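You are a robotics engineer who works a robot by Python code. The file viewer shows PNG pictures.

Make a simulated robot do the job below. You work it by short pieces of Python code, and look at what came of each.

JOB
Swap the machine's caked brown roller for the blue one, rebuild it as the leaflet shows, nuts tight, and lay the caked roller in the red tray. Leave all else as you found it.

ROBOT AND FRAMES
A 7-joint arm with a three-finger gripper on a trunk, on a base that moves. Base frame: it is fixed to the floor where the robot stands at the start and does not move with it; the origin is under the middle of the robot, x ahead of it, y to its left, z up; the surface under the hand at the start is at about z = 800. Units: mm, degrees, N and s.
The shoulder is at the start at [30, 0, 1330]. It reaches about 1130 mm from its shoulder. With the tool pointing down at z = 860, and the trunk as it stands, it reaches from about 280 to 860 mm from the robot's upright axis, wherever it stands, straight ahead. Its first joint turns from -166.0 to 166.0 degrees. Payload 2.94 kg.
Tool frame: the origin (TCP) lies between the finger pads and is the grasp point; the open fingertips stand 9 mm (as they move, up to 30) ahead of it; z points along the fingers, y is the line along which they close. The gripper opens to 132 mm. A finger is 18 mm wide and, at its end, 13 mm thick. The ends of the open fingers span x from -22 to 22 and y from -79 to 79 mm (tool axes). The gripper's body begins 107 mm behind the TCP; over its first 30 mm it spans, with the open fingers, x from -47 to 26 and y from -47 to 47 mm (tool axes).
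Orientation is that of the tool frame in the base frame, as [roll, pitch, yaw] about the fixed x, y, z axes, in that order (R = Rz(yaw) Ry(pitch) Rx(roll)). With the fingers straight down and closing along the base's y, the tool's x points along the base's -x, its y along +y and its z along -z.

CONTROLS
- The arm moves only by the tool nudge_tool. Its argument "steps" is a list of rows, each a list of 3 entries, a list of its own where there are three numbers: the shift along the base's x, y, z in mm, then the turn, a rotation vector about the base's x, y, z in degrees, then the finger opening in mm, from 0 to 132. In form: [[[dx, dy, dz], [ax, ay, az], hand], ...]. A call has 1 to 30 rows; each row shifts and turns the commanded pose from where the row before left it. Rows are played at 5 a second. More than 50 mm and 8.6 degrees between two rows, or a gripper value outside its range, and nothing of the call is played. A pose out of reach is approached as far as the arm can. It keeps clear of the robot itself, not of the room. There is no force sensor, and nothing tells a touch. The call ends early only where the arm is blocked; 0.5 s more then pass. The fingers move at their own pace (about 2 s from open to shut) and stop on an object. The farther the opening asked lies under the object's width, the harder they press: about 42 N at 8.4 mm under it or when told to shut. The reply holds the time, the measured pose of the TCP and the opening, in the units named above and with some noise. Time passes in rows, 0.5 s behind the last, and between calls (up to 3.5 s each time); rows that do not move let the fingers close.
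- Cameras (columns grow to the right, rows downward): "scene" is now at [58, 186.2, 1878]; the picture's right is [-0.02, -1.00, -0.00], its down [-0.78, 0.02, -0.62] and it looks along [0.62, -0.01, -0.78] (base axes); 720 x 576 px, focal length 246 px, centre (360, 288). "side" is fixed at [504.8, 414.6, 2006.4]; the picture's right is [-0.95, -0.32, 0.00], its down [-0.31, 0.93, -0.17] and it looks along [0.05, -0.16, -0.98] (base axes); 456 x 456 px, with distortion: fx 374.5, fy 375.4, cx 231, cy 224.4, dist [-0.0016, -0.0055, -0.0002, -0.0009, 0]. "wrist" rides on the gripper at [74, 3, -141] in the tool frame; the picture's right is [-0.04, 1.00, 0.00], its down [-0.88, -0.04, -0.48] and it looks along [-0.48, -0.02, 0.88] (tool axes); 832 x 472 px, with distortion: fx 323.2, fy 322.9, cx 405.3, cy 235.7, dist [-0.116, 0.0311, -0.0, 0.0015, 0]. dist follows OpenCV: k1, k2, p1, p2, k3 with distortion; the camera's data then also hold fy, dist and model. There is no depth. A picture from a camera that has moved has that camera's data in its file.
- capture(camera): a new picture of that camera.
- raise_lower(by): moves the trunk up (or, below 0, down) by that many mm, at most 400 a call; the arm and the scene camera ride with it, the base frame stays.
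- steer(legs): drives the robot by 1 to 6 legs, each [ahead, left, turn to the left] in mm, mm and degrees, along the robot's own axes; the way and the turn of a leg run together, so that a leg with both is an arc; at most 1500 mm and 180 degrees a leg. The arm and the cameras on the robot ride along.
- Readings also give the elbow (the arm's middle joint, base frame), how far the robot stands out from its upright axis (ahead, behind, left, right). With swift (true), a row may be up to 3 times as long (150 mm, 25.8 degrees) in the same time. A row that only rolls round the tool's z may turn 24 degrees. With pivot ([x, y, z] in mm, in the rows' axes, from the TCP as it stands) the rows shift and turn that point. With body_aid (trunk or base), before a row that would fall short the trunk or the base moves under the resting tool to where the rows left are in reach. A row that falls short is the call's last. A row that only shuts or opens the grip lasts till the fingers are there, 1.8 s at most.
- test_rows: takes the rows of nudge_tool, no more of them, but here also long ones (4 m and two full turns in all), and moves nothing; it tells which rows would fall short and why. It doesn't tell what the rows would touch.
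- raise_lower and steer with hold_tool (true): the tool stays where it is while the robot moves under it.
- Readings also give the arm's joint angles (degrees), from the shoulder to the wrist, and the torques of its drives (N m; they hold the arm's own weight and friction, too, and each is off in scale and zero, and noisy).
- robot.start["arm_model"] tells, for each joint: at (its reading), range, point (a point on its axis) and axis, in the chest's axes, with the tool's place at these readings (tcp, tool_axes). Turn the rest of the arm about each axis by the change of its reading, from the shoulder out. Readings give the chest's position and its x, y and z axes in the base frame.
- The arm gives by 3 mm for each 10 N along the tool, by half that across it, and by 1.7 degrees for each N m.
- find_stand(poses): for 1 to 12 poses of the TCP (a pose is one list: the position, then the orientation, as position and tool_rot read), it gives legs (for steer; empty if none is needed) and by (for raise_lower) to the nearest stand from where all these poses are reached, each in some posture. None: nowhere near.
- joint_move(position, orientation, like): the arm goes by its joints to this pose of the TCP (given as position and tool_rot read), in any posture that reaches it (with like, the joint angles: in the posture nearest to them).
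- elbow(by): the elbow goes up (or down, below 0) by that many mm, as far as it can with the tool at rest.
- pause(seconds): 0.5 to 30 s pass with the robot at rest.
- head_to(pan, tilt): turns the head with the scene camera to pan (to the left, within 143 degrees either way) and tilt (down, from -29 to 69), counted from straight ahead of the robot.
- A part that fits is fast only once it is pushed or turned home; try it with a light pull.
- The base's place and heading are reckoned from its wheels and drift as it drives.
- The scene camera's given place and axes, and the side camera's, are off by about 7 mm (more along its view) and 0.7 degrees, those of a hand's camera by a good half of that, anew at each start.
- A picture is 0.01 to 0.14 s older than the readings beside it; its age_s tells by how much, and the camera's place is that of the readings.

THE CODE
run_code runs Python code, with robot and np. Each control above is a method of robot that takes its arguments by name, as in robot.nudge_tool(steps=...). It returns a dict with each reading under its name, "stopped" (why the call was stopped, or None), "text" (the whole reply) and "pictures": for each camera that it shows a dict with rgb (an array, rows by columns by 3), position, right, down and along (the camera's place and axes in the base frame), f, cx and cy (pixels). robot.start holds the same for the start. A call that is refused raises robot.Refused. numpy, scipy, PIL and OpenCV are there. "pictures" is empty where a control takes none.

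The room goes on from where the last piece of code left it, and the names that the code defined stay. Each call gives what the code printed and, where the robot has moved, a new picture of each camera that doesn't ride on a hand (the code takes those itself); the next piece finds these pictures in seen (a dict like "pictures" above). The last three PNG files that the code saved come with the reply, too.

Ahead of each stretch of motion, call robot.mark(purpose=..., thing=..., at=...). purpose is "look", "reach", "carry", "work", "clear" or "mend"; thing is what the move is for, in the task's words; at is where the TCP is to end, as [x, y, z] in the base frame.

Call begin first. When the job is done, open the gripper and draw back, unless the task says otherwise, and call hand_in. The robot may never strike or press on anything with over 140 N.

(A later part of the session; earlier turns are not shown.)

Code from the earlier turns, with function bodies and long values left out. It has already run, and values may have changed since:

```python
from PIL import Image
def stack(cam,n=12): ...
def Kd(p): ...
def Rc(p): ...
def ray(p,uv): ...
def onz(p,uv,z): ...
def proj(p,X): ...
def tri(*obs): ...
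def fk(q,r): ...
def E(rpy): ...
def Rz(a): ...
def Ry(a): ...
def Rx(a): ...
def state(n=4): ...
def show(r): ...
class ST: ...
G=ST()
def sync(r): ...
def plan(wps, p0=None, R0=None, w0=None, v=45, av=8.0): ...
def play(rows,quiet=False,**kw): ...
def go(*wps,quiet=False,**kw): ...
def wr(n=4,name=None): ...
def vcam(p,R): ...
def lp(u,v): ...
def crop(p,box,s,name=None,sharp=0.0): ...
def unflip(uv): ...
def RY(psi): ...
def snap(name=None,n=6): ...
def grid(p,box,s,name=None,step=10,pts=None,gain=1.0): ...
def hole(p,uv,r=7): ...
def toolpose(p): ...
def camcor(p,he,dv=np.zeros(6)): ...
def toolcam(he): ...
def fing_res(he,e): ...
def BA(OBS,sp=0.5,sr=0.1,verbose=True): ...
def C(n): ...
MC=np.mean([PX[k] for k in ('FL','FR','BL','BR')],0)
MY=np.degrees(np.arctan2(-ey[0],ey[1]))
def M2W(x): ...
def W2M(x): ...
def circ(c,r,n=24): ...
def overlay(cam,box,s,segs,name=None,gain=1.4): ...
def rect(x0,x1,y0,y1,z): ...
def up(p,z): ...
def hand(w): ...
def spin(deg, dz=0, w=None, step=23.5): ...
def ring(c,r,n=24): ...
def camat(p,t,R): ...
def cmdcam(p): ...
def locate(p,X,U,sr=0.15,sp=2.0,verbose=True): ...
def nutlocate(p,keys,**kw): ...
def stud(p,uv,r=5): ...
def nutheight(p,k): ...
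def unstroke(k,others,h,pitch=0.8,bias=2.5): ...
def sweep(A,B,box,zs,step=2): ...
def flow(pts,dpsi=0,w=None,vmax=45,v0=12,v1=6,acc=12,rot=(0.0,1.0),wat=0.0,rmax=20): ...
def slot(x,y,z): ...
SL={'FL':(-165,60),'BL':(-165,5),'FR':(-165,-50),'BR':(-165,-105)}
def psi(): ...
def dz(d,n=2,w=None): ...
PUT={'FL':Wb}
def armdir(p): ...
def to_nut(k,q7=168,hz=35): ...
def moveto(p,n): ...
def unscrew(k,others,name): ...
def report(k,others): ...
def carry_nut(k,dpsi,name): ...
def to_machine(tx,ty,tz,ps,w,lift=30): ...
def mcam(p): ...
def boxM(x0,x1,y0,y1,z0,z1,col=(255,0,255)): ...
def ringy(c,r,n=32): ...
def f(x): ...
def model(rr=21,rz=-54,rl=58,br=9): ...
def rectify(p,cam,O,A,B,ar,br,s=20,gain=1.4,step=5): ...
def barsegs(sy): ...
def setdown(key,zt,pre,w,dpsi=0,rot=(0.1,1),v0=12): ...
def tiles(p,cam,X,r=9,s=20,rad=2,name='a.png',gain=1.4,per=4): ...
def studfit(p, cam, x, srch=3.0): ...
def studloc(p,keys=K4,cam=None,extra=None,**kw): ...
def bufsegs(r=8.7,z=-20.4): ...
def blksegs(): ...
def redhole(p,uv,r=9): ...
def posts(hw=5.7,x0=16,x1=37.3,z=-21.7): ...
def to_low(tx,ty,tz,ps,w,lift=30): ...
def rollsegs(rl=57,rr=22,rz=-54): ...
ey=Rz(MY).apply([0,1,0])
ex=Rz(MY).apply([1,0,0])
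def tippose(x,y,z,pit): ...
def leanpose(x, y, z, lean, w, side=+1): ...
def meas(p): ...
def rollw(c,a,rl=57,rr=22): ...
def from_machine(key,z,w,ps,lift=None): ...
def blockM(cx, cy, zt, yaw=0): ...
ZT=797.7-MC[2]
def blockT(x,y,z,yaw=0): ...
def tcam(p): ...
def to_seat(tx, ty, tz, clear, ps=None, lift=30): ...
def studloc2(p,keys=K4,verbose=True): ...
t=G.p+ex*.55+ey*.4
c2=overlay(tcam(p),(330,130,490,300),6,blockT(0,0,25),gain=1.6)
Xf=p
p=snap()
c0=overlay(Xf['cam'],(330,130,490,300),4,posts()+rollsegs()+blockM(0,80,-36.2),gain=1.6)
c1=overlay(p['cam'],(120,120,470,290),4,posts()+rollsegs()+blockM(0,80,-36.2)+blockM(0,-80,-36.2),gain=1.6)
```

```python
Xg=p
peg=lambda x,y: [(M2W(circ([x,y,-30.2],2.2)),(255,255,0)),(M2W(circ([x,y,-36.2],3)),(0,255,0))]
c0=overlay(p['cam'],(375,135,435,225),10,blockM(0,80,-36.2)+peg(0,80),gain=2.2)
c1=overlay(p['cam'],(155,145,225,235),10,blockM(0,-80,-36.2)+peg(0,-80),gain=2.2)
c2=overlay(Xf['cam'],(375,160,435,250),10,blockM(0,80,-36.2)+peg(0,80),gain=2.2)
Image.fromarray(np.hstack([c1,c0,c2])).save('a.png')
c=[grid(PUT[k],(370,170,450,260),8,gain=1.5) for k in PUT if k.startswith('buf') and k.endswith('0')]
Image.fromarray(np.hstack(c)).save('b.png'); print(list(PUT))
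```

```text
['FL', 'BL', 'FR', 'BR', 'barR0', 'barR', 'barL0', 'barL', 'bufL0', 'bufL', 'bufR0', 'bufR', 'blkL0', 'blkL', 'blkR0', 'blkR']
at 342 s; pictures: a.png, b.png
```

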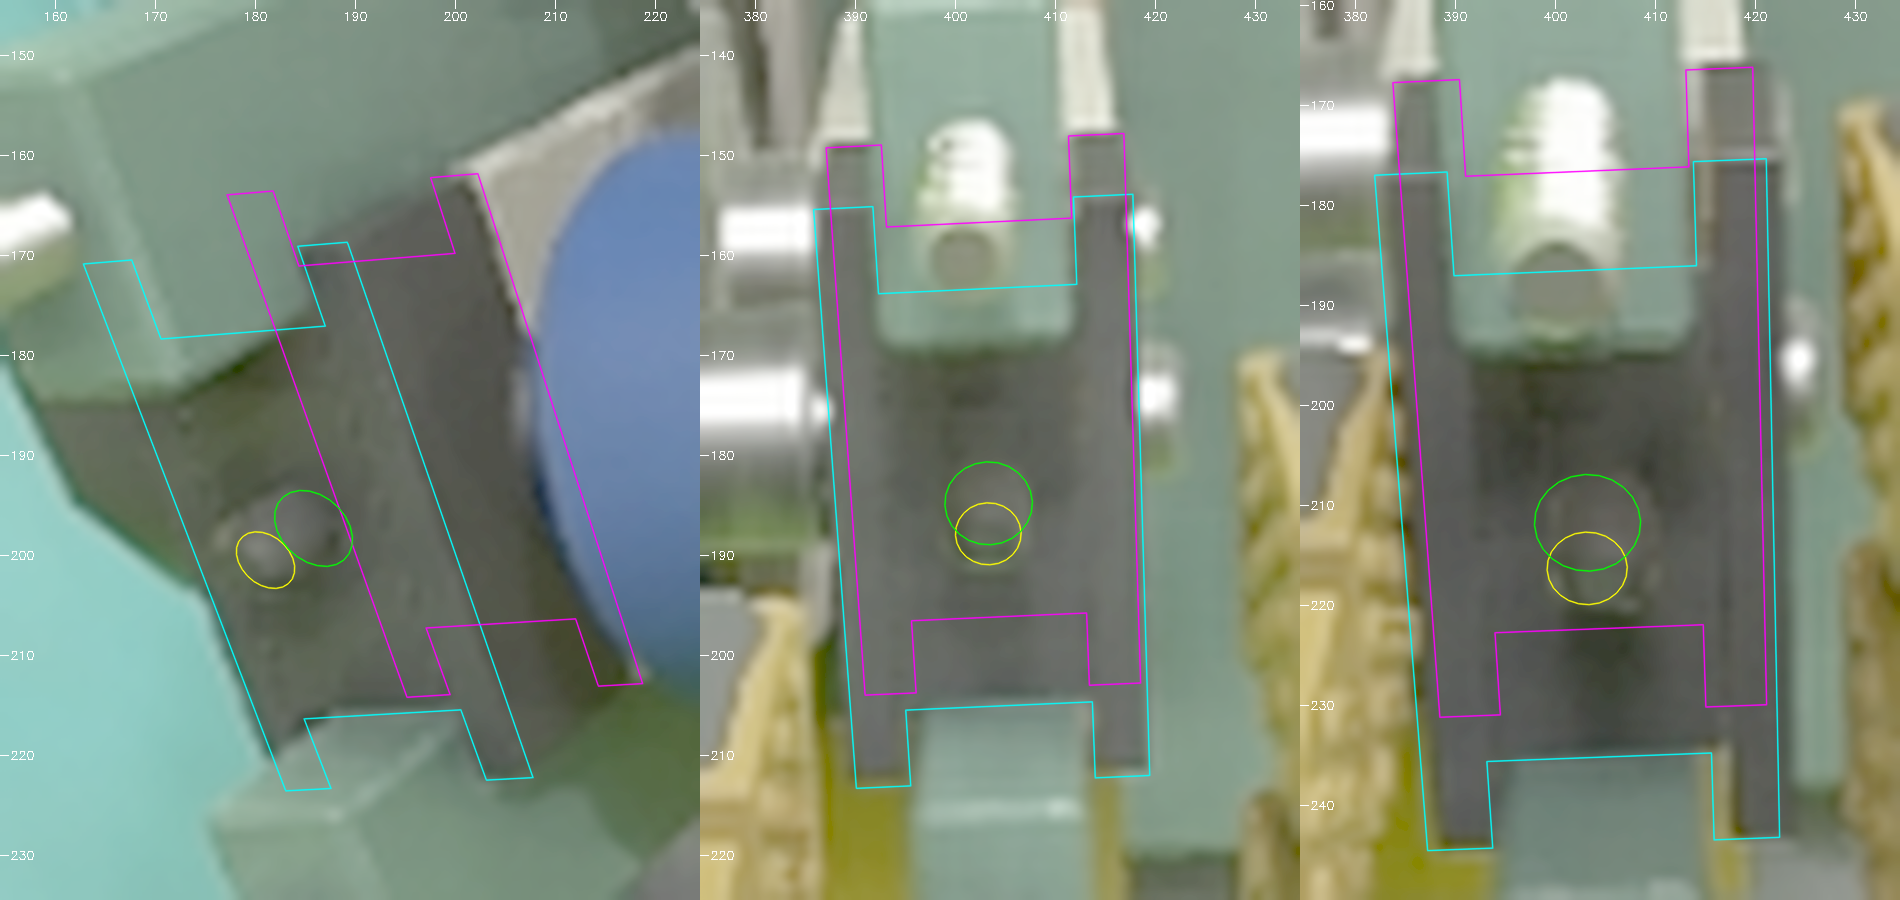

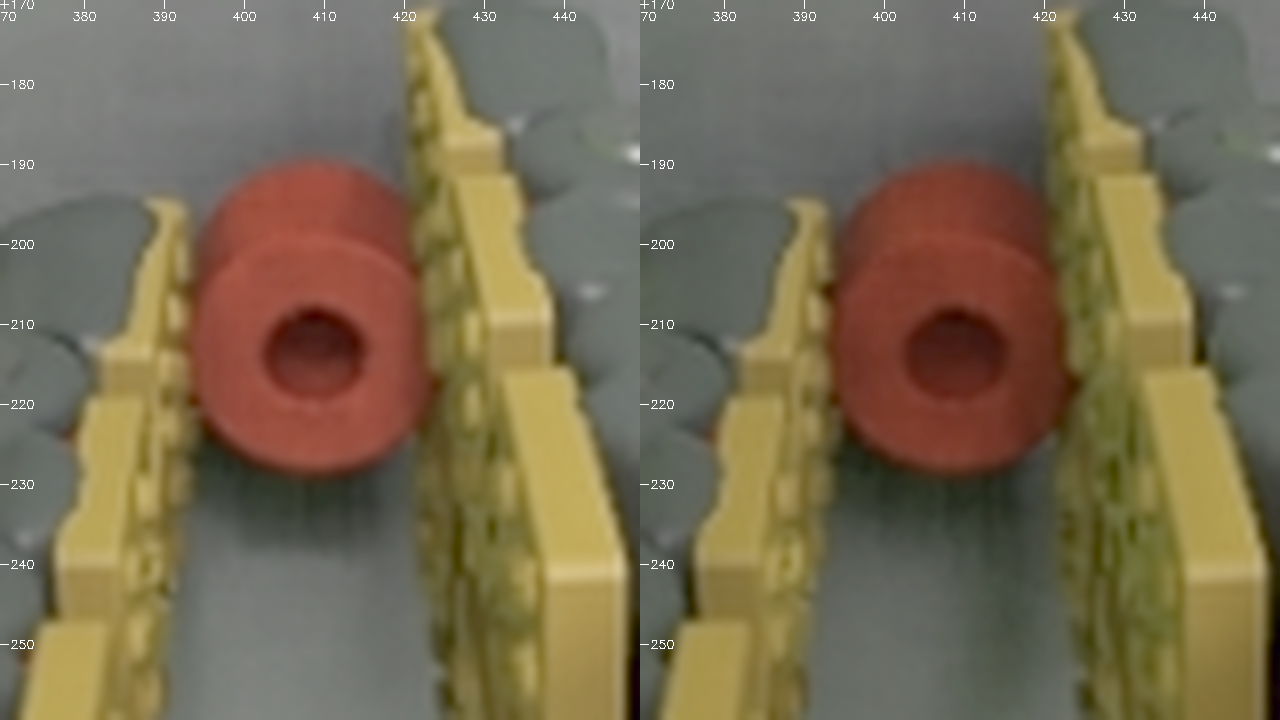

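```python
G.p=G.p+p['dx'][:3]*.5
robot.mark(purpose='reach',thing='left red buffer',at=slot(*SL['bufL'],834.5).tolist())
from_machine('bufL',850,28,MY)
def bufseen(p,key):
    cam=cmdcam(p); e=meas(p); top=slot(*SL[key],812.1-e[2]); u=redhole(p,proj(cam,top)[0],8)
    X=onz(cam,u,top[2]); print('meas',e,'uv',u,'buffer in cmd frame',W2M(X)); return X,u
p=snap(); X,u=bufseen(p,'bufL')
grid(p,(360,160,460,260),8,'a.png',pts=[u],gain=1.3);
```

```text
t 344.7 pos [518.3, 233.9, 851.0] rot [179.9, -0.1, 174.9] w 27.4 stop None
  q [-0.7, -9.9, 40.4, 115.9, 0.4, 33.5, 5.5] tau [0.5, -15.92, -15.19, -9.38, 0.08, 0.0, 0.06] elbow [253.7, 229.4, 1440.1] base [112.7, 227.2, 0.1] chest [115.4, 228.4, 1048.4]
  err [ 0.33 -5.04  1.  ] [ 0.11  0.09 -0.14]
meas [-0.76 -0.68 -0.45] uv [409.79 202.54] buffer in cmd frame [-292.05    6.56 -153.86]
at 345 s; pictures: scene, side, a.png
```

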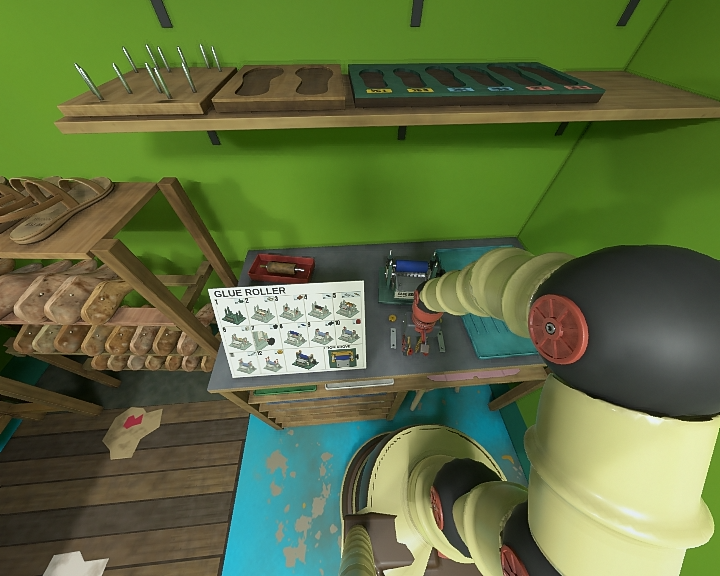

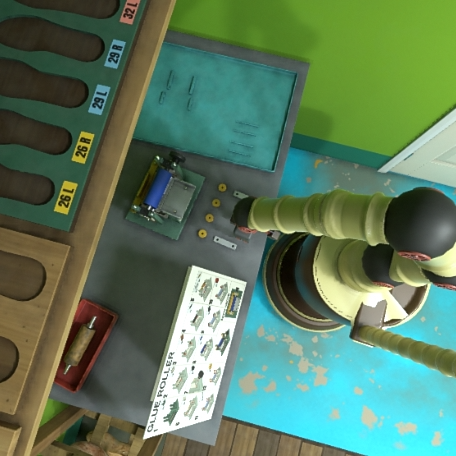

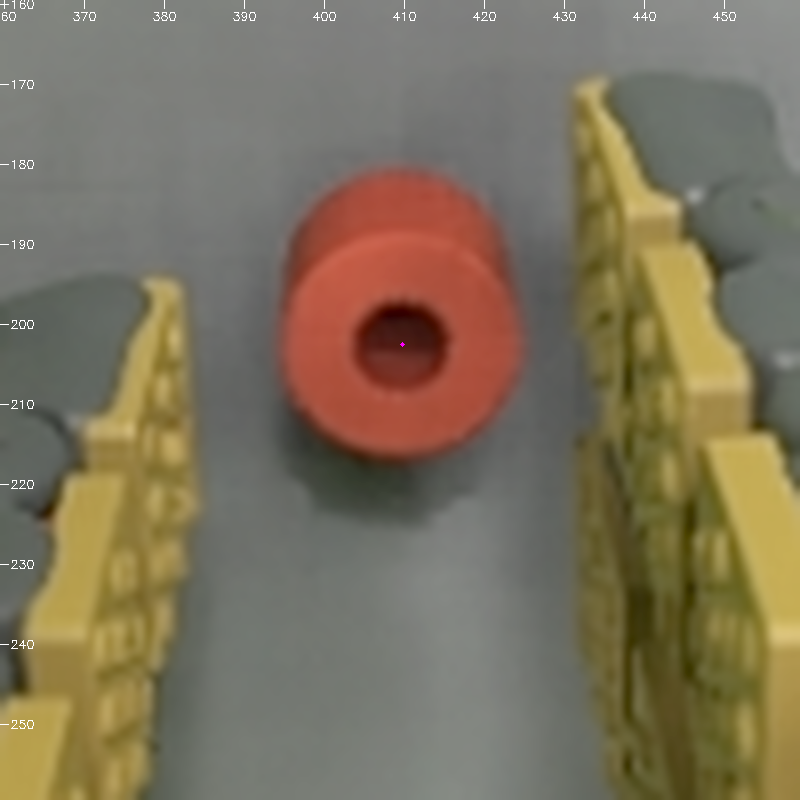

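```python
t=X-ey*.7; t[2]=834.6
play(flow([t],v0=8,v1=4)+hand(10))
p=snap(); Xh=p; print(meas(p))
def bufhand(p):
    u=redhole(p,(408.6,213.7),9); c=tcam(p); o,v=ray(c,u)
    print('in-hand uv',u,[ (o+v*(z-o[2])/v[2]).round(2) for z in (21.5,22.5,23.5)]); return u
bufhand(p)
robot.mark(purpose='carry',thing='left red buffer',at=M2W([-0.4,79.4,0.5]).tolist())
to_seat(-1.0,79.5,12,47)
p=snap(); m=studloc2(p); u=bufhand(p)
c1=overlay(p['cam'],(350,140,470,290),7,blockM(-.4,80,-36.2)+peg(-.4,80),gain=1.8)
c2=grid(p,(350,140,470,290),7,gain=1.8)
Image.fromarray(np.hstack([c1,c2])).save('a.png')
```

```text
t 346.6 pos [518.5, 233.9, 836.4] rot [180.0, 0.3, 174.9] w 16.3 stop None
  q [-0.8, -8.9, 41.6, 115.7, 0.1, 31.1, 5.8] tau [0.13, -15.57, -15.09, -9.18, -0.14, 0.06, 0.12] elbow [262.3, 228.7, 1435.6] base [112.7, 227.2, 0.1] chest [115.3, 228.4, 1048.4]
  err [ 0.51 -5.91  1.8 ] [-0.03 -0.3  -0.14]
[-0.67 -1.01  0.89]
in-hand uv [409.12 212.65] [array([ 0.78,  1.  , 21.5 ]), array([ 0.32,  0.99, 22.5 ]), array([-0.14,  0.99, 23.5 ])]
t 349.8 pos [815.3, 282.0, 978.8] rot [180.0, 0.3, 174.9] w 16.3 stop None
  q [-4.6, 23.4, 20.7, 70.5, 0.1, 64.7, 9.7] tau [-0.17, -31.71, -20.89, -13.35, -0.04, 0.02, 0.06] elbow [417.4, 248.1, 1385.9] base [112.7, 227.2, 0.1] chest [117.6, 229.1, 1049.1]
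  err [ 0.98 -6.01  0.39] [-0.03 -0.3  -0.14]
TCP in M [-2.38 78.32 11.89] dx [-1.48 -1.05 -0.11  0.11 -0.11  0.06] res 0.59 tau [-0.17, -31.71, -20.89, -13.35, -0.04, 0.02, 0.06]
in-hand uv [409.28 212.43] [array([ 0.91,  1.09, 21.5 ]), array([ 0.46,  1.09, 22.5 ]), array([-0.  ,  1.08, 23.5 ])]
at 350 s; pictures: scene, side, a.png
```

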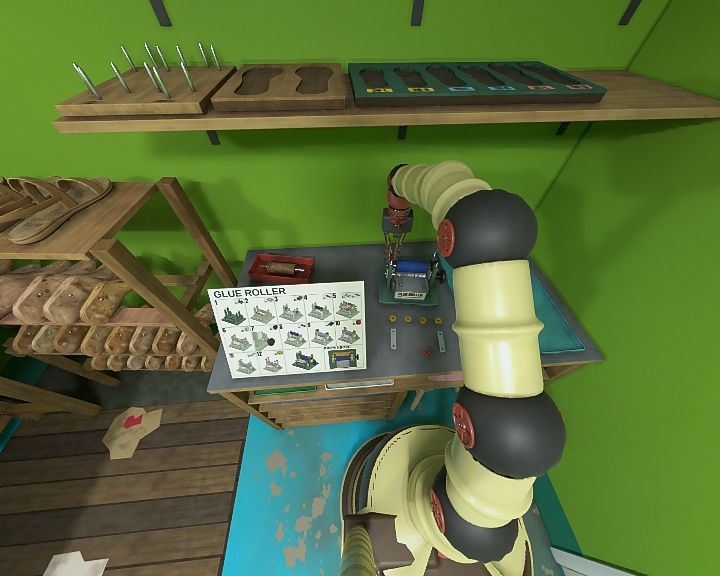

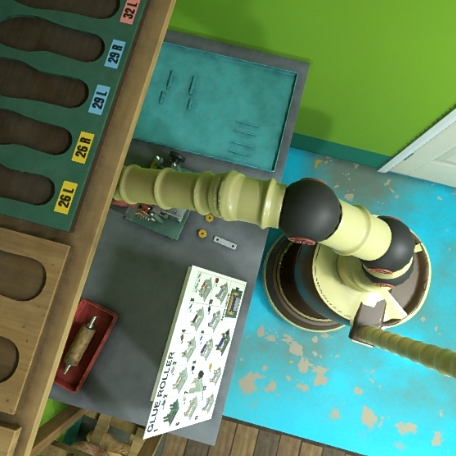

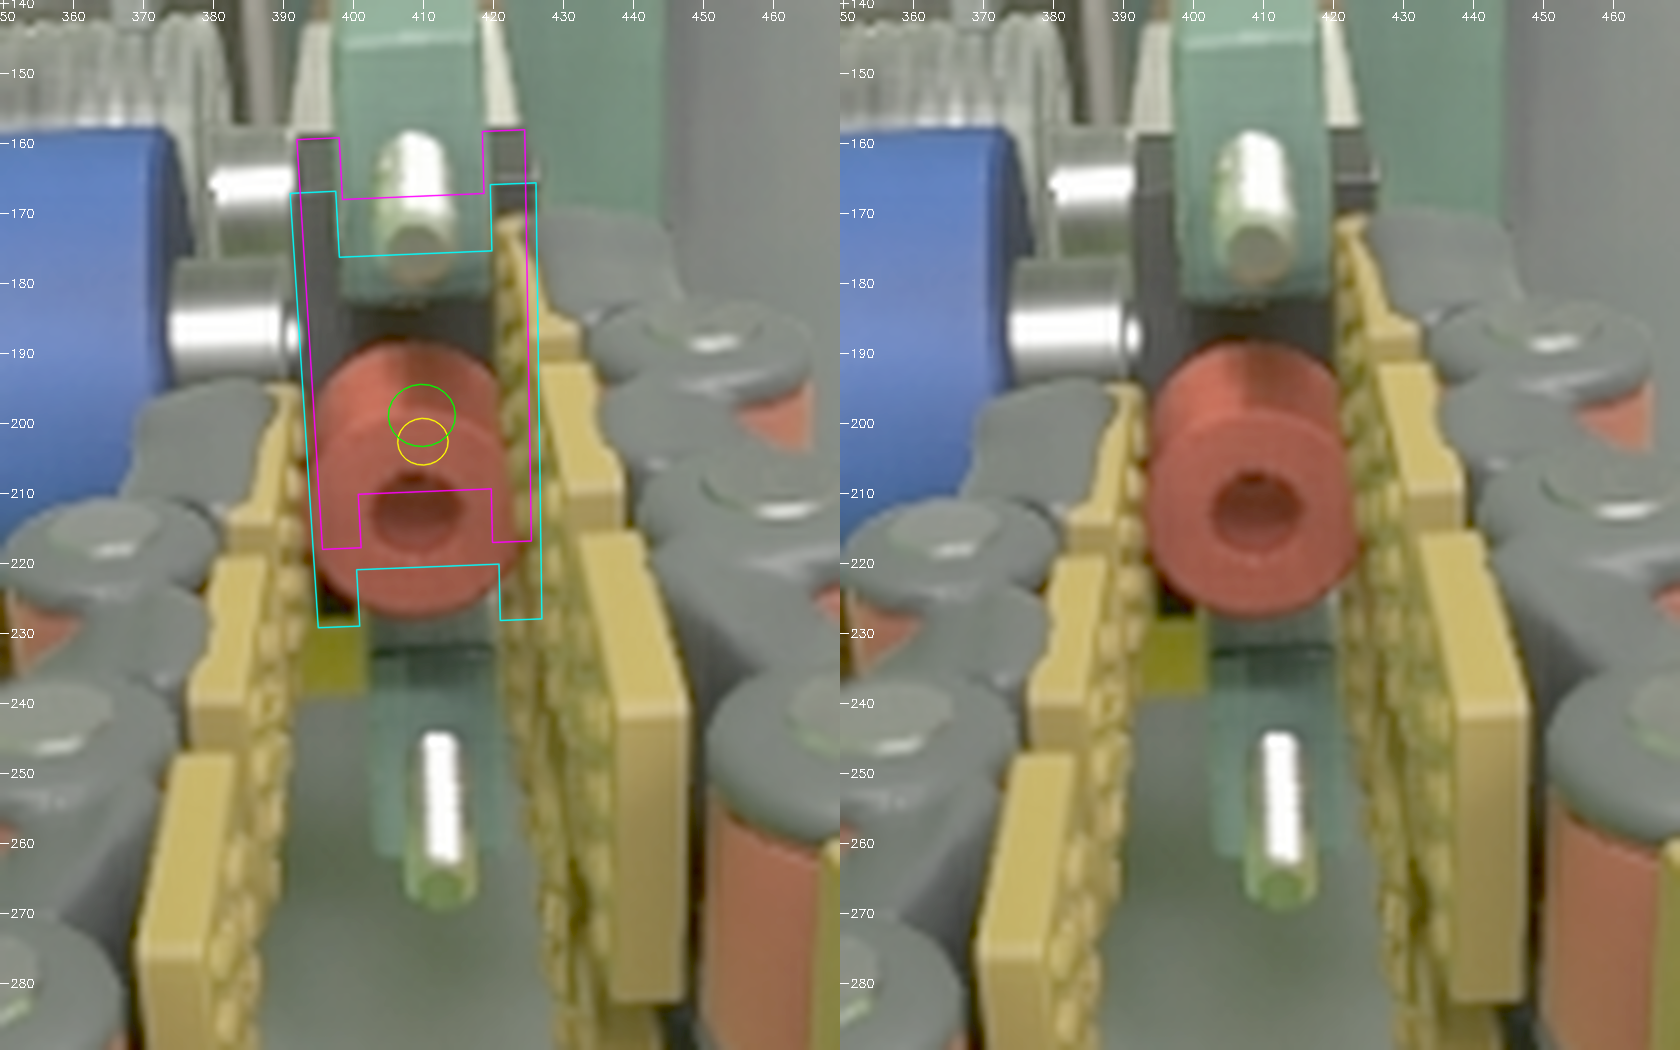

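```python
G.p=G.p+p['dx'][:3]
T=np.array([-0.5,79.0])
play(moveto(M2W([*T,9]),1))
p=snap(); m=studloc2(p)
G.p=G.p+p['dx'][:3]*.8
play(moveto(M2W([*T,7.5]),1)+dz(-5.5,3))
p=snap(); m=studloc2(p); u=bufhand(p)
c1=overlay(p['cam'],(350,140,470,290),7,blockM(-.4,80,-36.2)+bufsegs(z=-21.8),gain=1.8)
c2=grid(p,(350,140,470,290),7,gain=1.8)
Image.fromarray(np.hstack([c1,c2])).save('a.png')
```

```text
t 350.6 pos [816.0, 283.2, 976.3] rot [180.0, 0.3, 174.9] w 16.3 stop None
  q [-4.7, 23.7, 20.8, 70.4, 0.1, 64.6, 9.7] tau [0.58, -31.98, -20.74, -13.0, 0.09, -0.1, 0.06] elbow [416.7, 248.9, 1385.8] base [112.7, 227.2, 0.1] chest [117.5, 229.1, 1049.1]
  err [ 1.22 -4.27  0.89] [-0.03 -0.3  -0.14]
TCP in M [-0.73 79.44  8.95] dx [-0.19  0.46 -0.05  0.04  0.01 -0.05] res 0.38 tau [0.58, -31.98, -20.74, -13.0, 0.09, -0.1, 0.06]
t 351.7 pos [816.5, 282.6, 969.2] rot [180.0, 0.2, 174.9] w 16.3 stop None
  q [-4.6, 23.9, 21.1, 70.5, 0.1, 63.9, 9.7] tau [0.22, -33.0, -20.62, -13.15, 0.11, -0.02, -0.02] elbow [420.1, 250.0, 1383.6] base [112.7, 227.2, 0.1] chest [117.6, 229.1, 1049.1]
  err [ 1.72 -4.87  0.79] [-0.02 -0.2  -0.14]
TCP in M [-0.48 78.55  2.02] dx [-0.02 -0.45  0.02 -0.01  0.08 -0.15] res 0.4 tau [0.22, -33.0, -20.62, -13.15, 0.11, -0.02, -0.02]
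in-hand uv [409.4  210.15] [array([ 2.28,  1.21, 21.5 ]), array([ 1.83,  1.21, 22.5 ]), array([ 1.38,  1.2 , 23.5 ])]
at 352 s; pictures: scene, side, a.png
```

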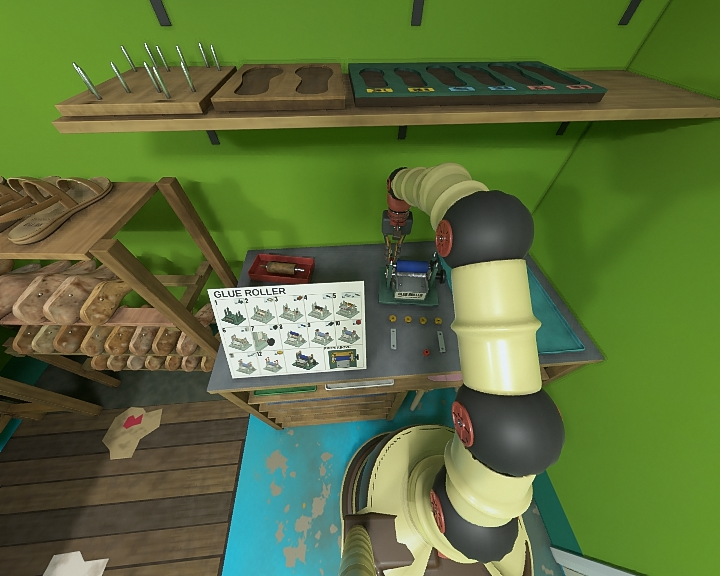

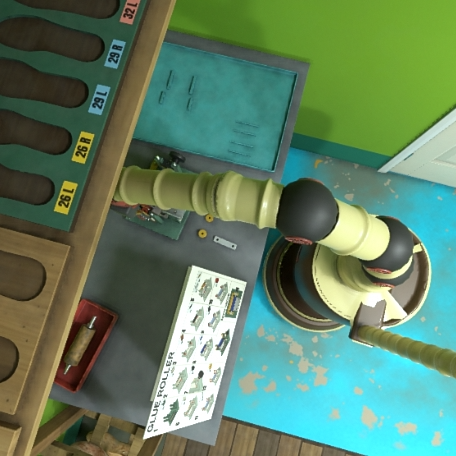

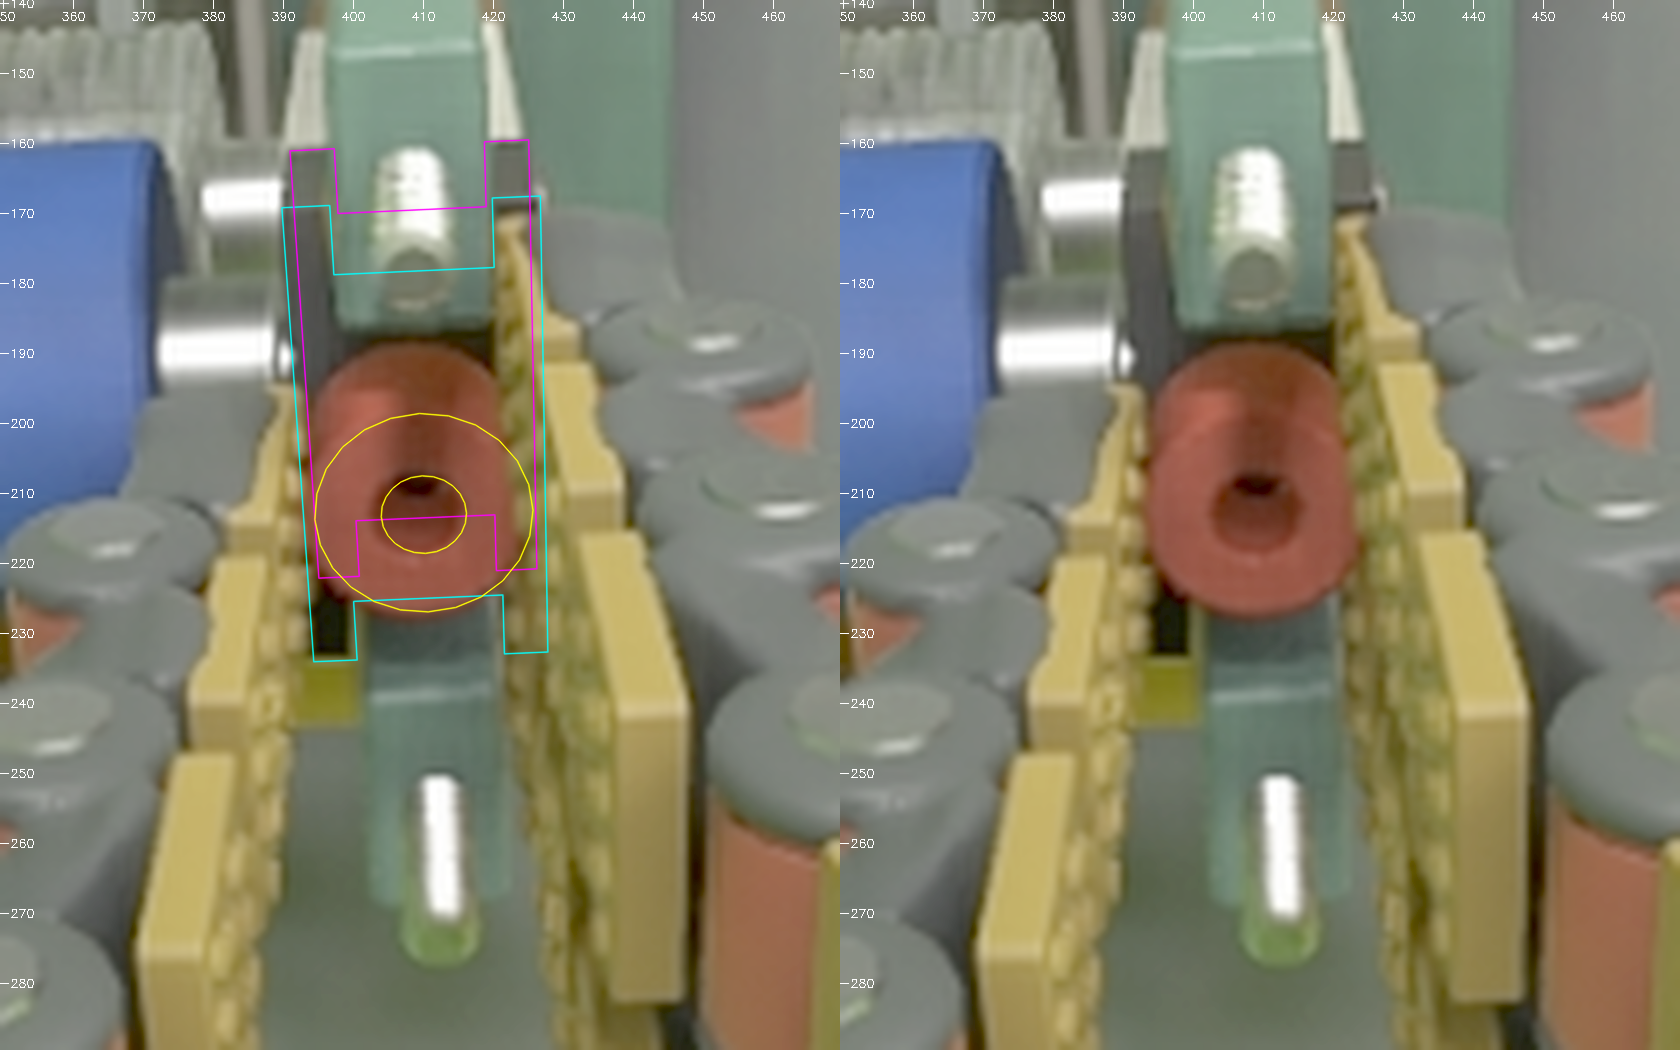

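```python
robot.mark(purpose='clear',thing='left red buffer',at=M2W([0,79,30]).tolist())
play([[(ey*.4+[0,0,-.6]).tolist(),[0,0,0],10.0]]+hand(26))
p=snap(); m=studloc2(p); Xi=p
c1=overlay(p['cam'],(350,140,470,290),6,blockM(-.4,80,-36.2)+bufsegs(z=-21.8),gain=1.8)
robot.mark(purpose='reach',thing='right red buffer',at=slot(*SL['bufR'],834.5).tolist())
from_machine('bufR',850,28,MY)
p=snap(); X,u=bufseen(p,'bufR')
Image.fromarray(np.hstack([c1,grid(p,(350,140,470,290),6,pts=[u],gain=1.3)])).save('a.png')
```

```text
t 352.7 pos [817.5, 282.3, 968.3] rot [180.0, 0.2, 174.9] w 26.4 stop None
  q [-4.7, 24.0, 21.1, 70.4, 0.0, 63.9, 9.8] tau [0.03, -31.24, -21.5, -13.37, 0.03, 0.02, 0.14] elbow [418.0, 250.4, 1382.1] base [112.7, 227.2, 0.1] chest [117.5, 229.1, 1049.1]
  err [ 2.69 -5.57  0.49] [-0.02 -0.2  -0.14]
TCP in M [-0.42 79.51  1.9 ] dx [ 0.09  0.1   0.5   0.03  0.11 -0.12] res 0.78 tau [0.03, -31.24, -21.5, -13.37, 0.03, 0.02, 0.14]
t 355.8 pos [515.2, 179.4, 849.8] rot [-179.8, 0.0, 174.8] w 28.4 stop None
  q [7.4, -9.8, 40.4, 115.9, -0.2, 33.5, -2.1] tau [-0.46, -15.03, -15.09, -8.83, 0.13, -0.04, 0.05] elbow [252.8, 213.7, 1442.4] base [112.7, 227.2, 0.1] chest [114.1, 228.1, 1048.7]
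  err [ 1.99 -4.75 -0.2 ] [-0.2   0.02 -0.24]
meas [ 0.33 -0.31 -0.57] uv [410.94 202.78] buffer in cmd frame [-291.92  -47.76 -153.74]
at 356 s; pictures: scene, side, a.png
```

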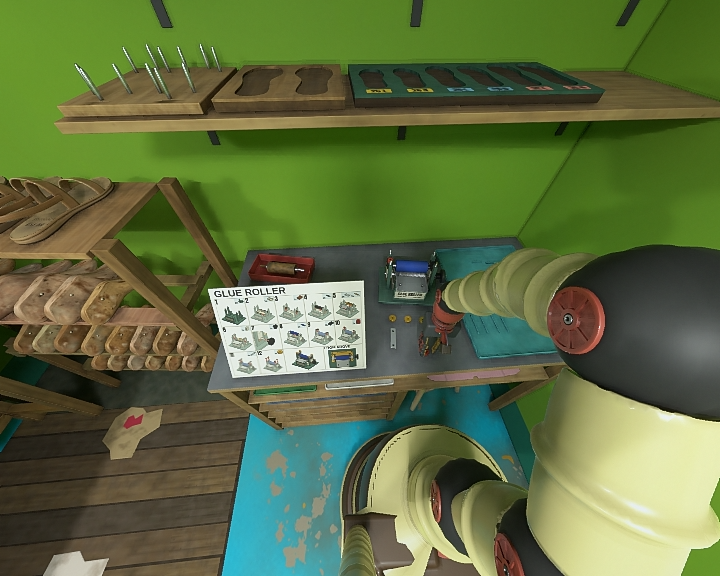

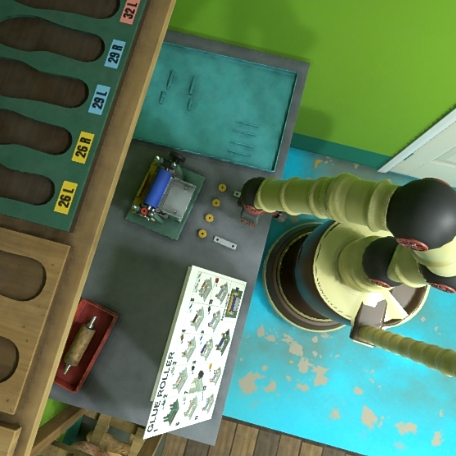

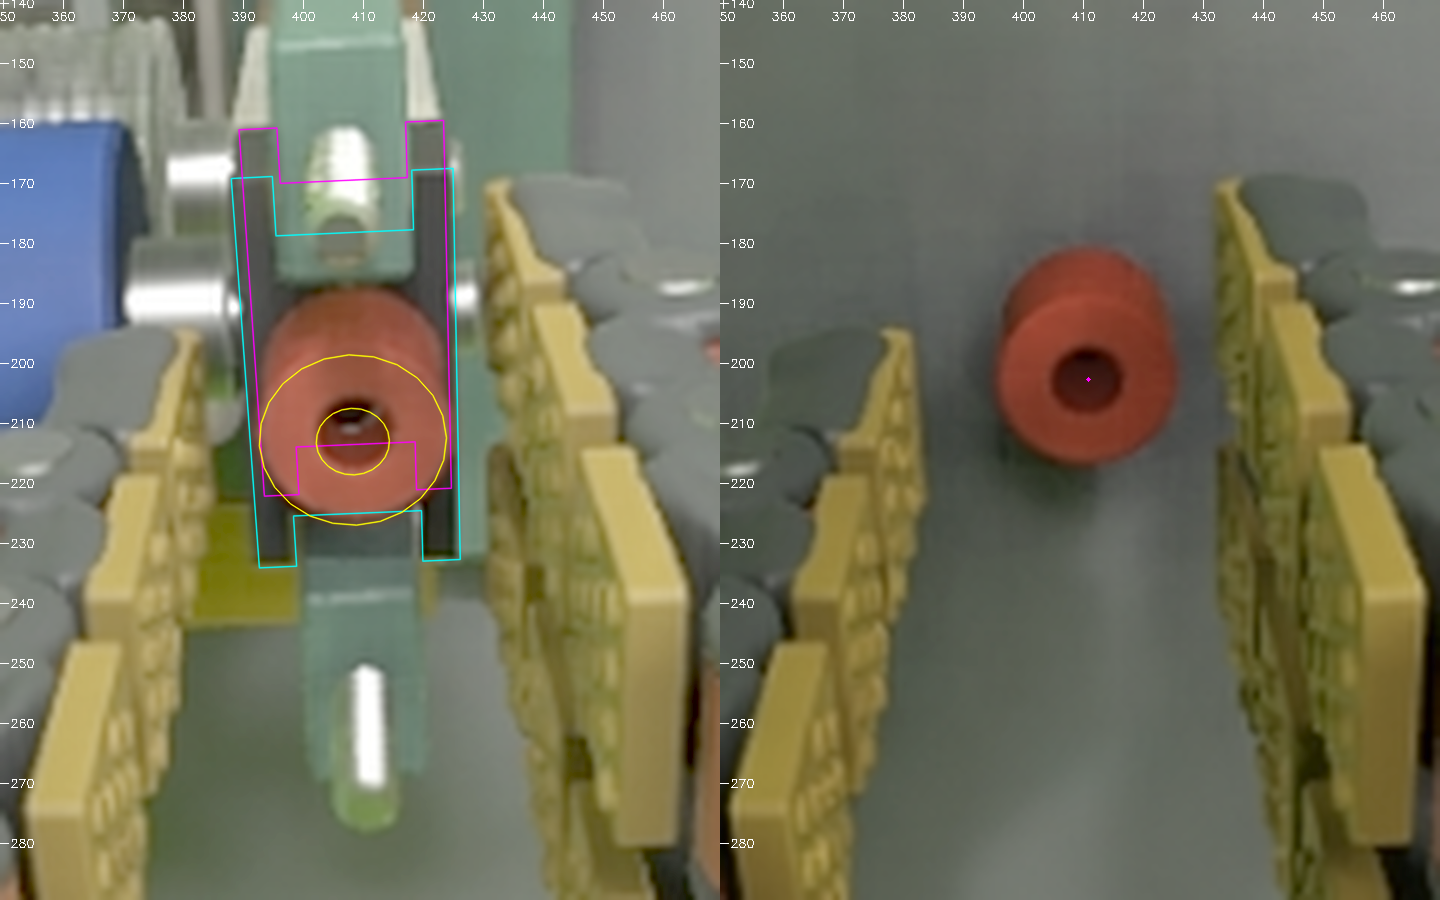

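```python
t=X-ey*.8; t[2]=834.6
play(flow([t],v0=8,v1=4)+hand(10))
p=snap(); Xh=p; print(meas(p)); bufhand(p)
robot.mark(purpose='carry',thing='right red buffer',at=M2W([-0.4,-81.4,1]).tolist())
to_seat(-0.5,-81,11.5,47)
p=snap(); m=studloc2(p); u=bufhand(p)
c1=overlay(p['cam'],(350,140,470,290),7,blockM(-.4,-80.4,-36.2)+peg(-.4,-80.4),gain=1.8)
c2=grid(p,(350,140,470,290),7,gain=1.8)
Image.fromarray(np.hstack([c1,c2])).save('a.png')
```

```text
t 358.0 pos [515.7, 180.8, 835.2] rot [179.9, -0.1, 174.9] w 16.5 stop None
  q [7.2, -8.6, 41.6, 115.6, 0.2, 31.2, -2.3] tau [0.75, -15.97, -15.01, -9.13, 0.13, 0.02, 0.06] elbow [264.4, 211.6, 1436.9] base [112.7, 227.2, 0.1] chest [114.2, 228.1, 1048.7]
  err [ 2.28 -4.78  0.6 ] [ 0.11  0.09 -0.14]
[0.86 0.42 0.06]
in-hand uv [410.11 213.64] [array([ 0.16,  1.52, 21.5 ]), array([-0.3 ,  1.52, 22.5 ]), array([-0.76,  1.52, 23.5 ])]
t 361.8 pos [802.7, 123.2, 978.8] rot [179.9, -0.1, 174.9] w 16.5 stop None
  q [9.1, 22.7, 20.9, 71.4, 0.1, 64.7, -4.0] tau [0.36, -31.93, -21.19, -12.78, -0.07, 0.06, 0.14] elbow [408.6, 183.4, 1388.3] base [112.7, 227.2, 0.1] chest [118.4, 226.7, 1048.8]
  err [ 1.76 -4.87  0.89] [ 0.11  0.09 -0.14]
TCP in M [  0.04 -81.29  12.21] dx [ 0.52 -0.34  0.71 -0.03  0.07 -0.05] res 0.45 tau [0.36, -31.93, -21.19, -12.78, -0.07, 0.06, 0.14]
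in-hand uv [410.78 213.47] [array([ 0.25,  1.9 , 21.5 ]), array([-0.22,  1.9 , 22.5 ]), array([-0.68,  1.89, 23.5 ])]
at 362 s; pictures: scene, side, a.png
```

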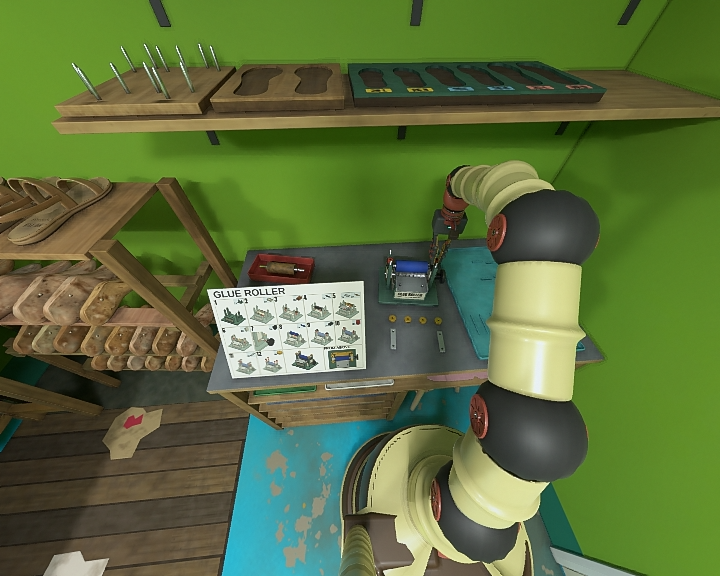

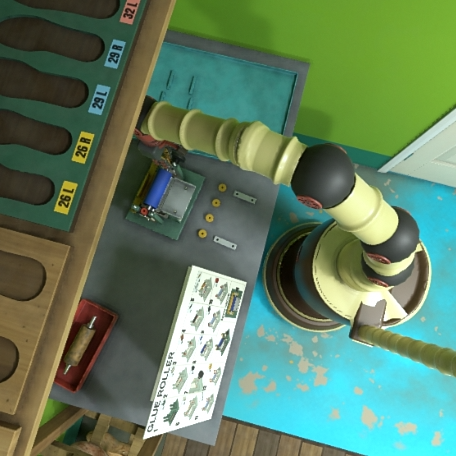

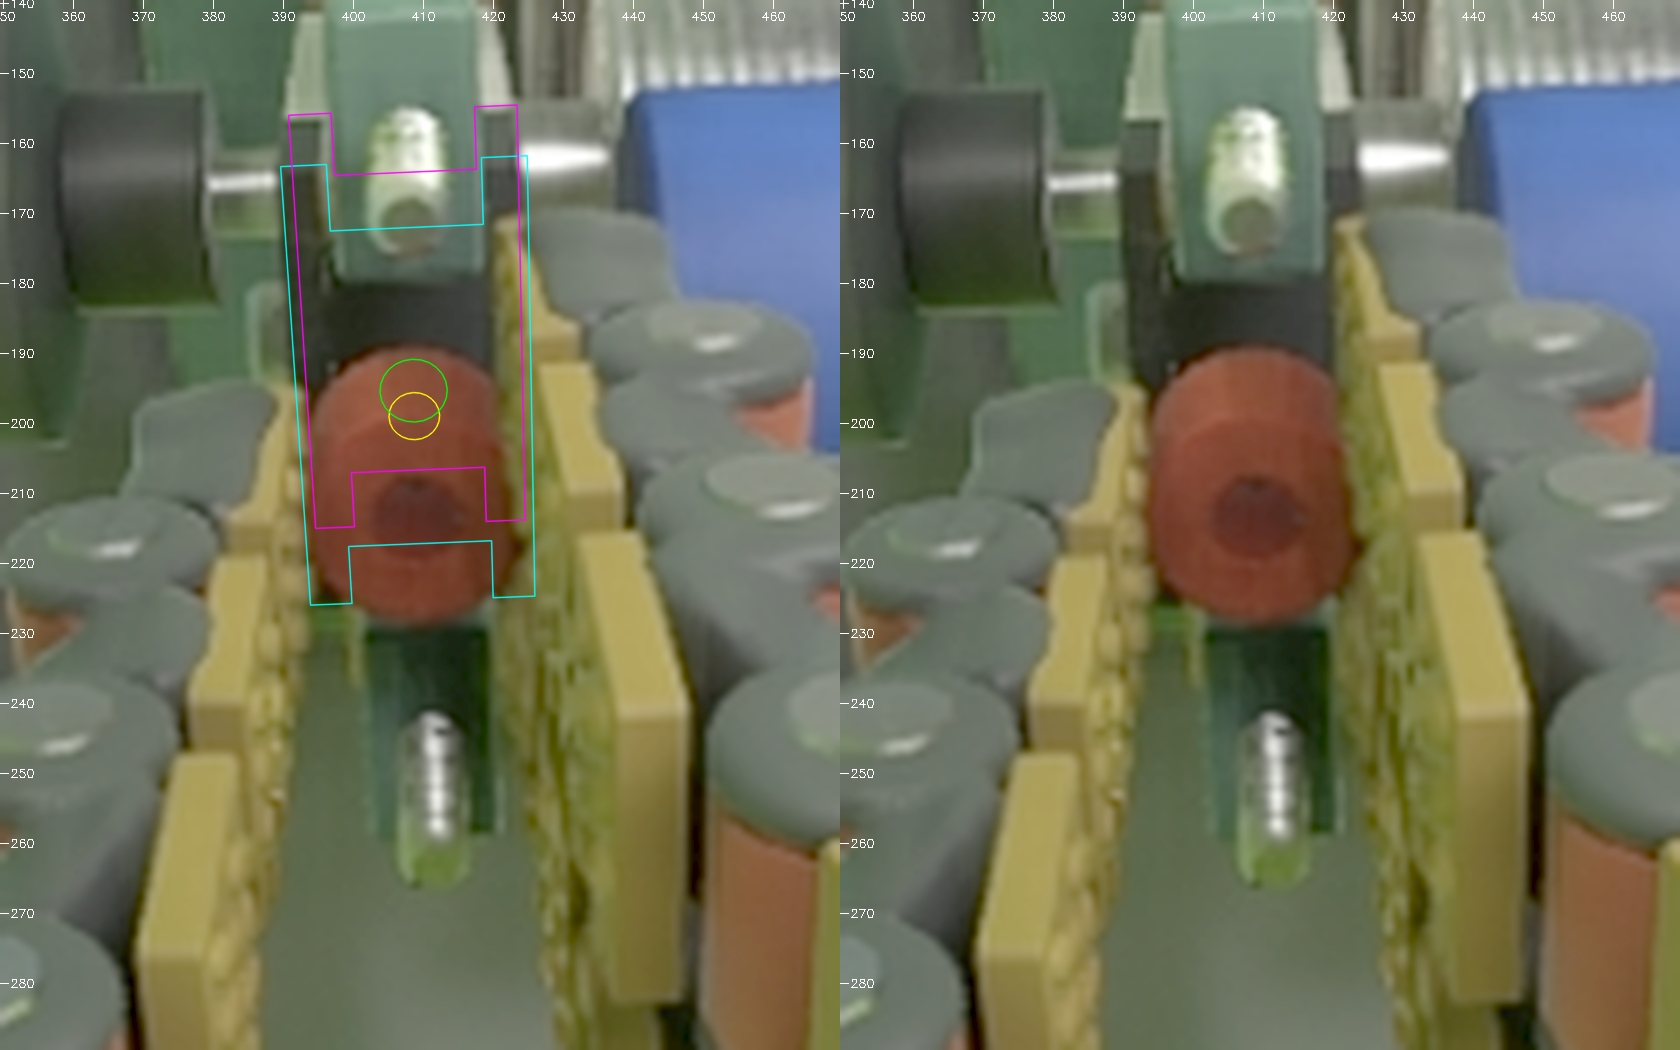

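```python
G.p=G.p+p['dx'][:3]
T=np.array([-0.3,-81.35])
play(moveto(M2W([*T,8]),1)+dz(-7.4,3))
p=snap(); m=studloc2(p)
c1=overlay(p['cam'],(350,140,470,290),7,blockM(-.2,-80.4,-36.2)+bufsegs(z=-21.8),gain=1.8)
c2=grid(p,(350,140,470,290),7,gain=1.8)
Image.fromarray(np.hstack([c1,c2])).save('a.png')
```

```text
t 362.9 pos [802.5, 124.0, 967.9] rot [179.9, -0.1, 174.9] w 16.5 stop None
  q [9.0, 23.0, 21.5, 71.7, 0.2, 63.4, -4.0] tau [-0.21, -30.73, -21.05, -12.83, 0.06, 0.11, 0.08] elbow [411.0, 182.4, 1385.4] base [112.7, 227.2, 0.1] chest [118.4, 226.8, 1048.8]
  err [ 1.39 -3.7   0.89] [ 0.11  0.09 -0.14]
TCP in M [  0.22 -80.57  -0.03] dx [ 0.58  0.73 -0.63  0.04  0.01 -0.  ] res 0.27 tau [-0.21, -30.73, -21.05, -12.83, 0.06, 0.11, 0.08]
at 363 s; pictures: scene, side, a.png
```

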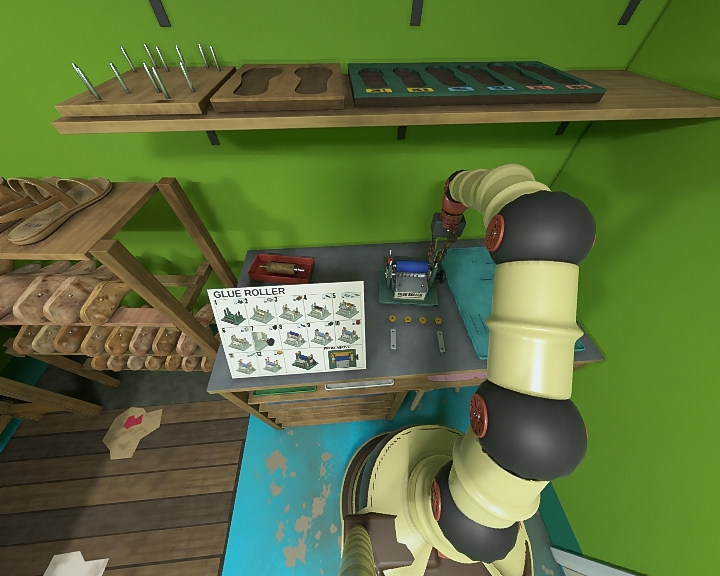

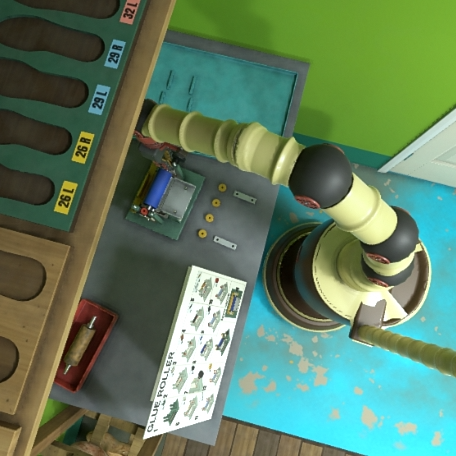

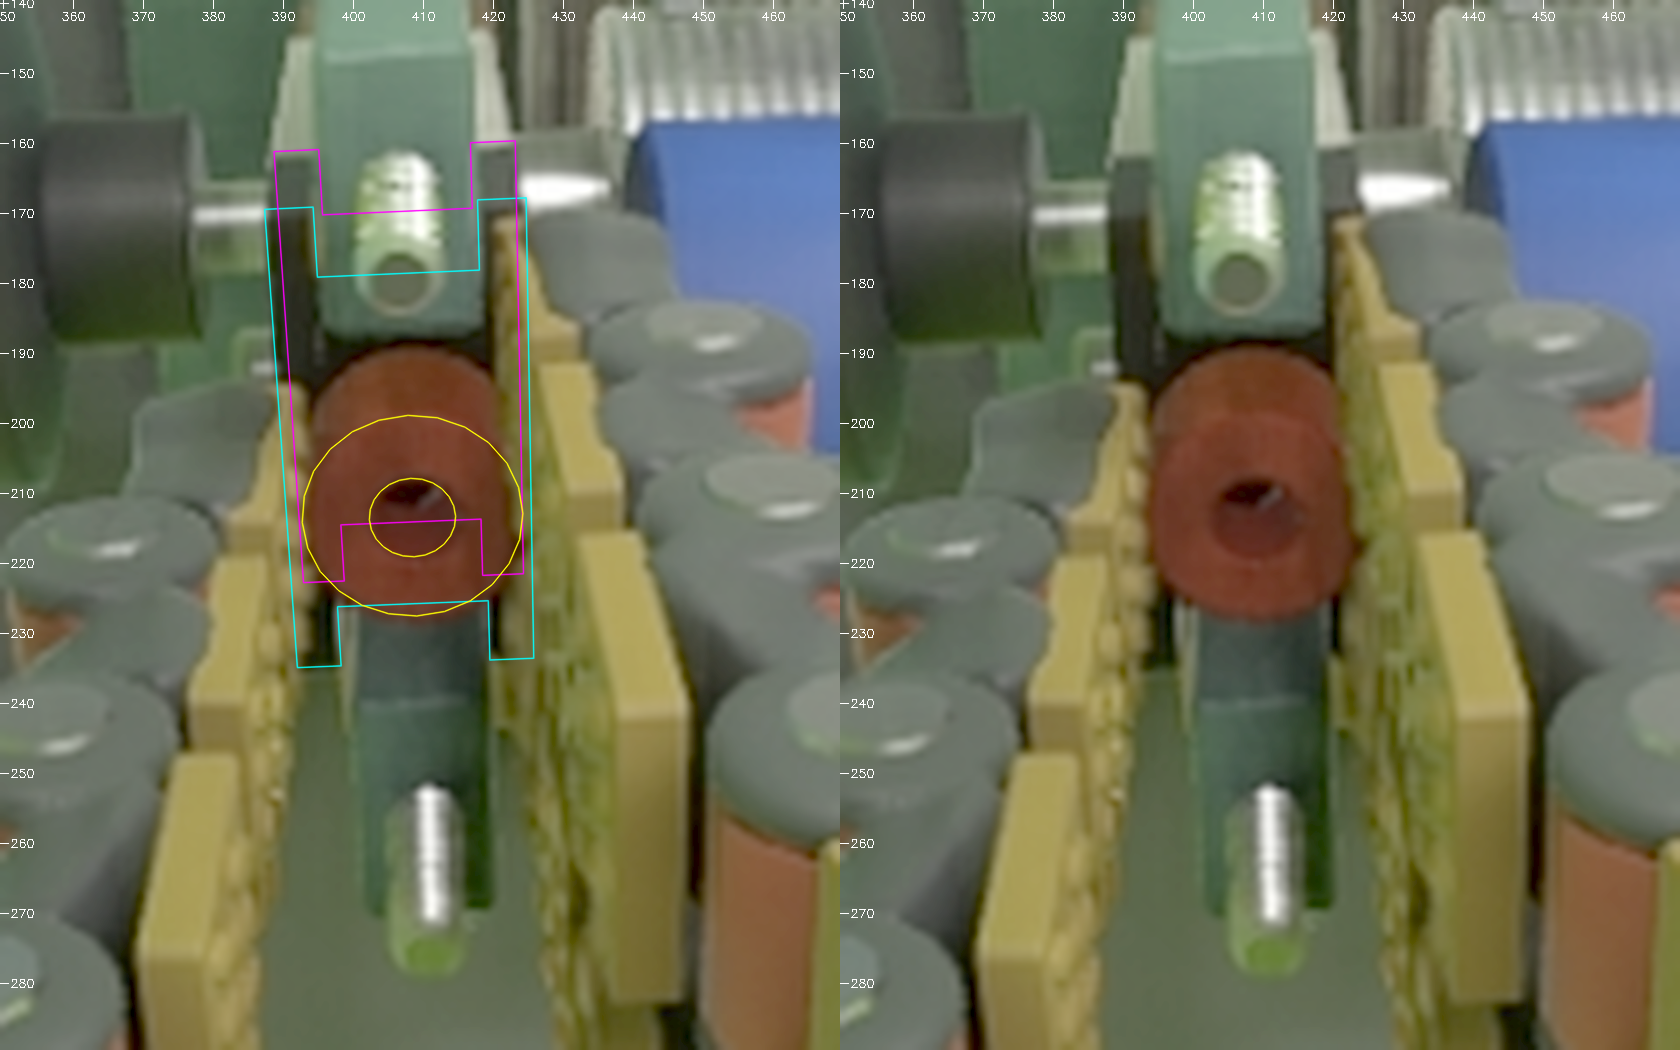

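```python
robot.mark(purpose='clear',thing='right red buffer',at=M2W([0,-81,30]).tolist())
play(hand(26))
p=snap(); m=studloc2(p); Xi=p
c1=overlay(p['cam'],(350,130,470,290),6,blockM(-.2,-80.4,-36.2)+bufsegs(z=-21.8),gain=1.8)
G.p=G.p+p['dx'][:3]*.5
robot.mark(purpose='reach',thing='right bar',at=slot(*SL['barR'],830).tolist())
from_machine('barR',845,30,MY)
p=snap(); e=meas(p); print(e)
def barM(cx,cy,zt,yaw=0):
    f=lambda P,z: M2W(Rz(yaw).apply(np.c_[np.array(P,float)[:,:2],np.zeros(len(P))])+[cx,cy,z])
    Rr=[[-37.7,-9],[37.7,-9],[37.7,9],[-37.7,9]]
    return [(f(Rr,zt),(0,255,255))]+[(f(circ([s*27,0,0],3.9),zt),(255,0,255)) for s in(-1,1)]
c2=overlay(cmdcam(p),(350,130,470,290),6,barM(*SL['barR'],ZT+8-e[2]),gain=1.3)
Image.fromarray(np.hstack([c1,c2,grid(PUT['barR0'],(350,130,470,290),6,gain=1.3)])).save('a.png')
```

```text
t 363.7 pos [802.5, 123.7, 966.3] rot [179.9, -0.2, 174.9] w 26.3 stop None
  q [9.0, 23.1, 21.5, 71.7, 0.1, 63.4, -4.0] tau [0.45, -32.17, -21.24, -12.89, 0.04, 0.08, 0.01] elbow [410.8, 182.0, 1385.9] base [112.7, 227.2, 0.1] chest [118.4, 226.8, 1048.8]
  err [ 1.39 -4.   -0.71] [ 0.12  0.19 -0.14]
TCP in M [  0.25 -80.43  -0.85] dx [ 0.63  0.87 -1.45  0.08  0.04  0.01] res 0.5 tau [0.45, -32.17, -21.24, -12.89, 0.04, 0.08, 0.01]
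t 366.7 pos [557.1, 120.0, 845.8] rot [179.9, 0.0, 174.9] w 30.4 stop None
  q [14.7, -3.2, 39.2, 108.9, 0.3, 34.9, -9.9] tau [-0.12, -19.02, -15.68, -9.82, 0.03, 0.0, -0.05] elbow [285.4, 188.1, 1431.2] base [112.7, 227.2, 0.1] chest [115.6, 227.4, 1049.6]
  err [ 1.82 -5.29  0.8 ] [ 0.1  -0.01 -0.14]
[-0.21 -0.13 -0.22]
at 367 s; pictures: scene, side
```

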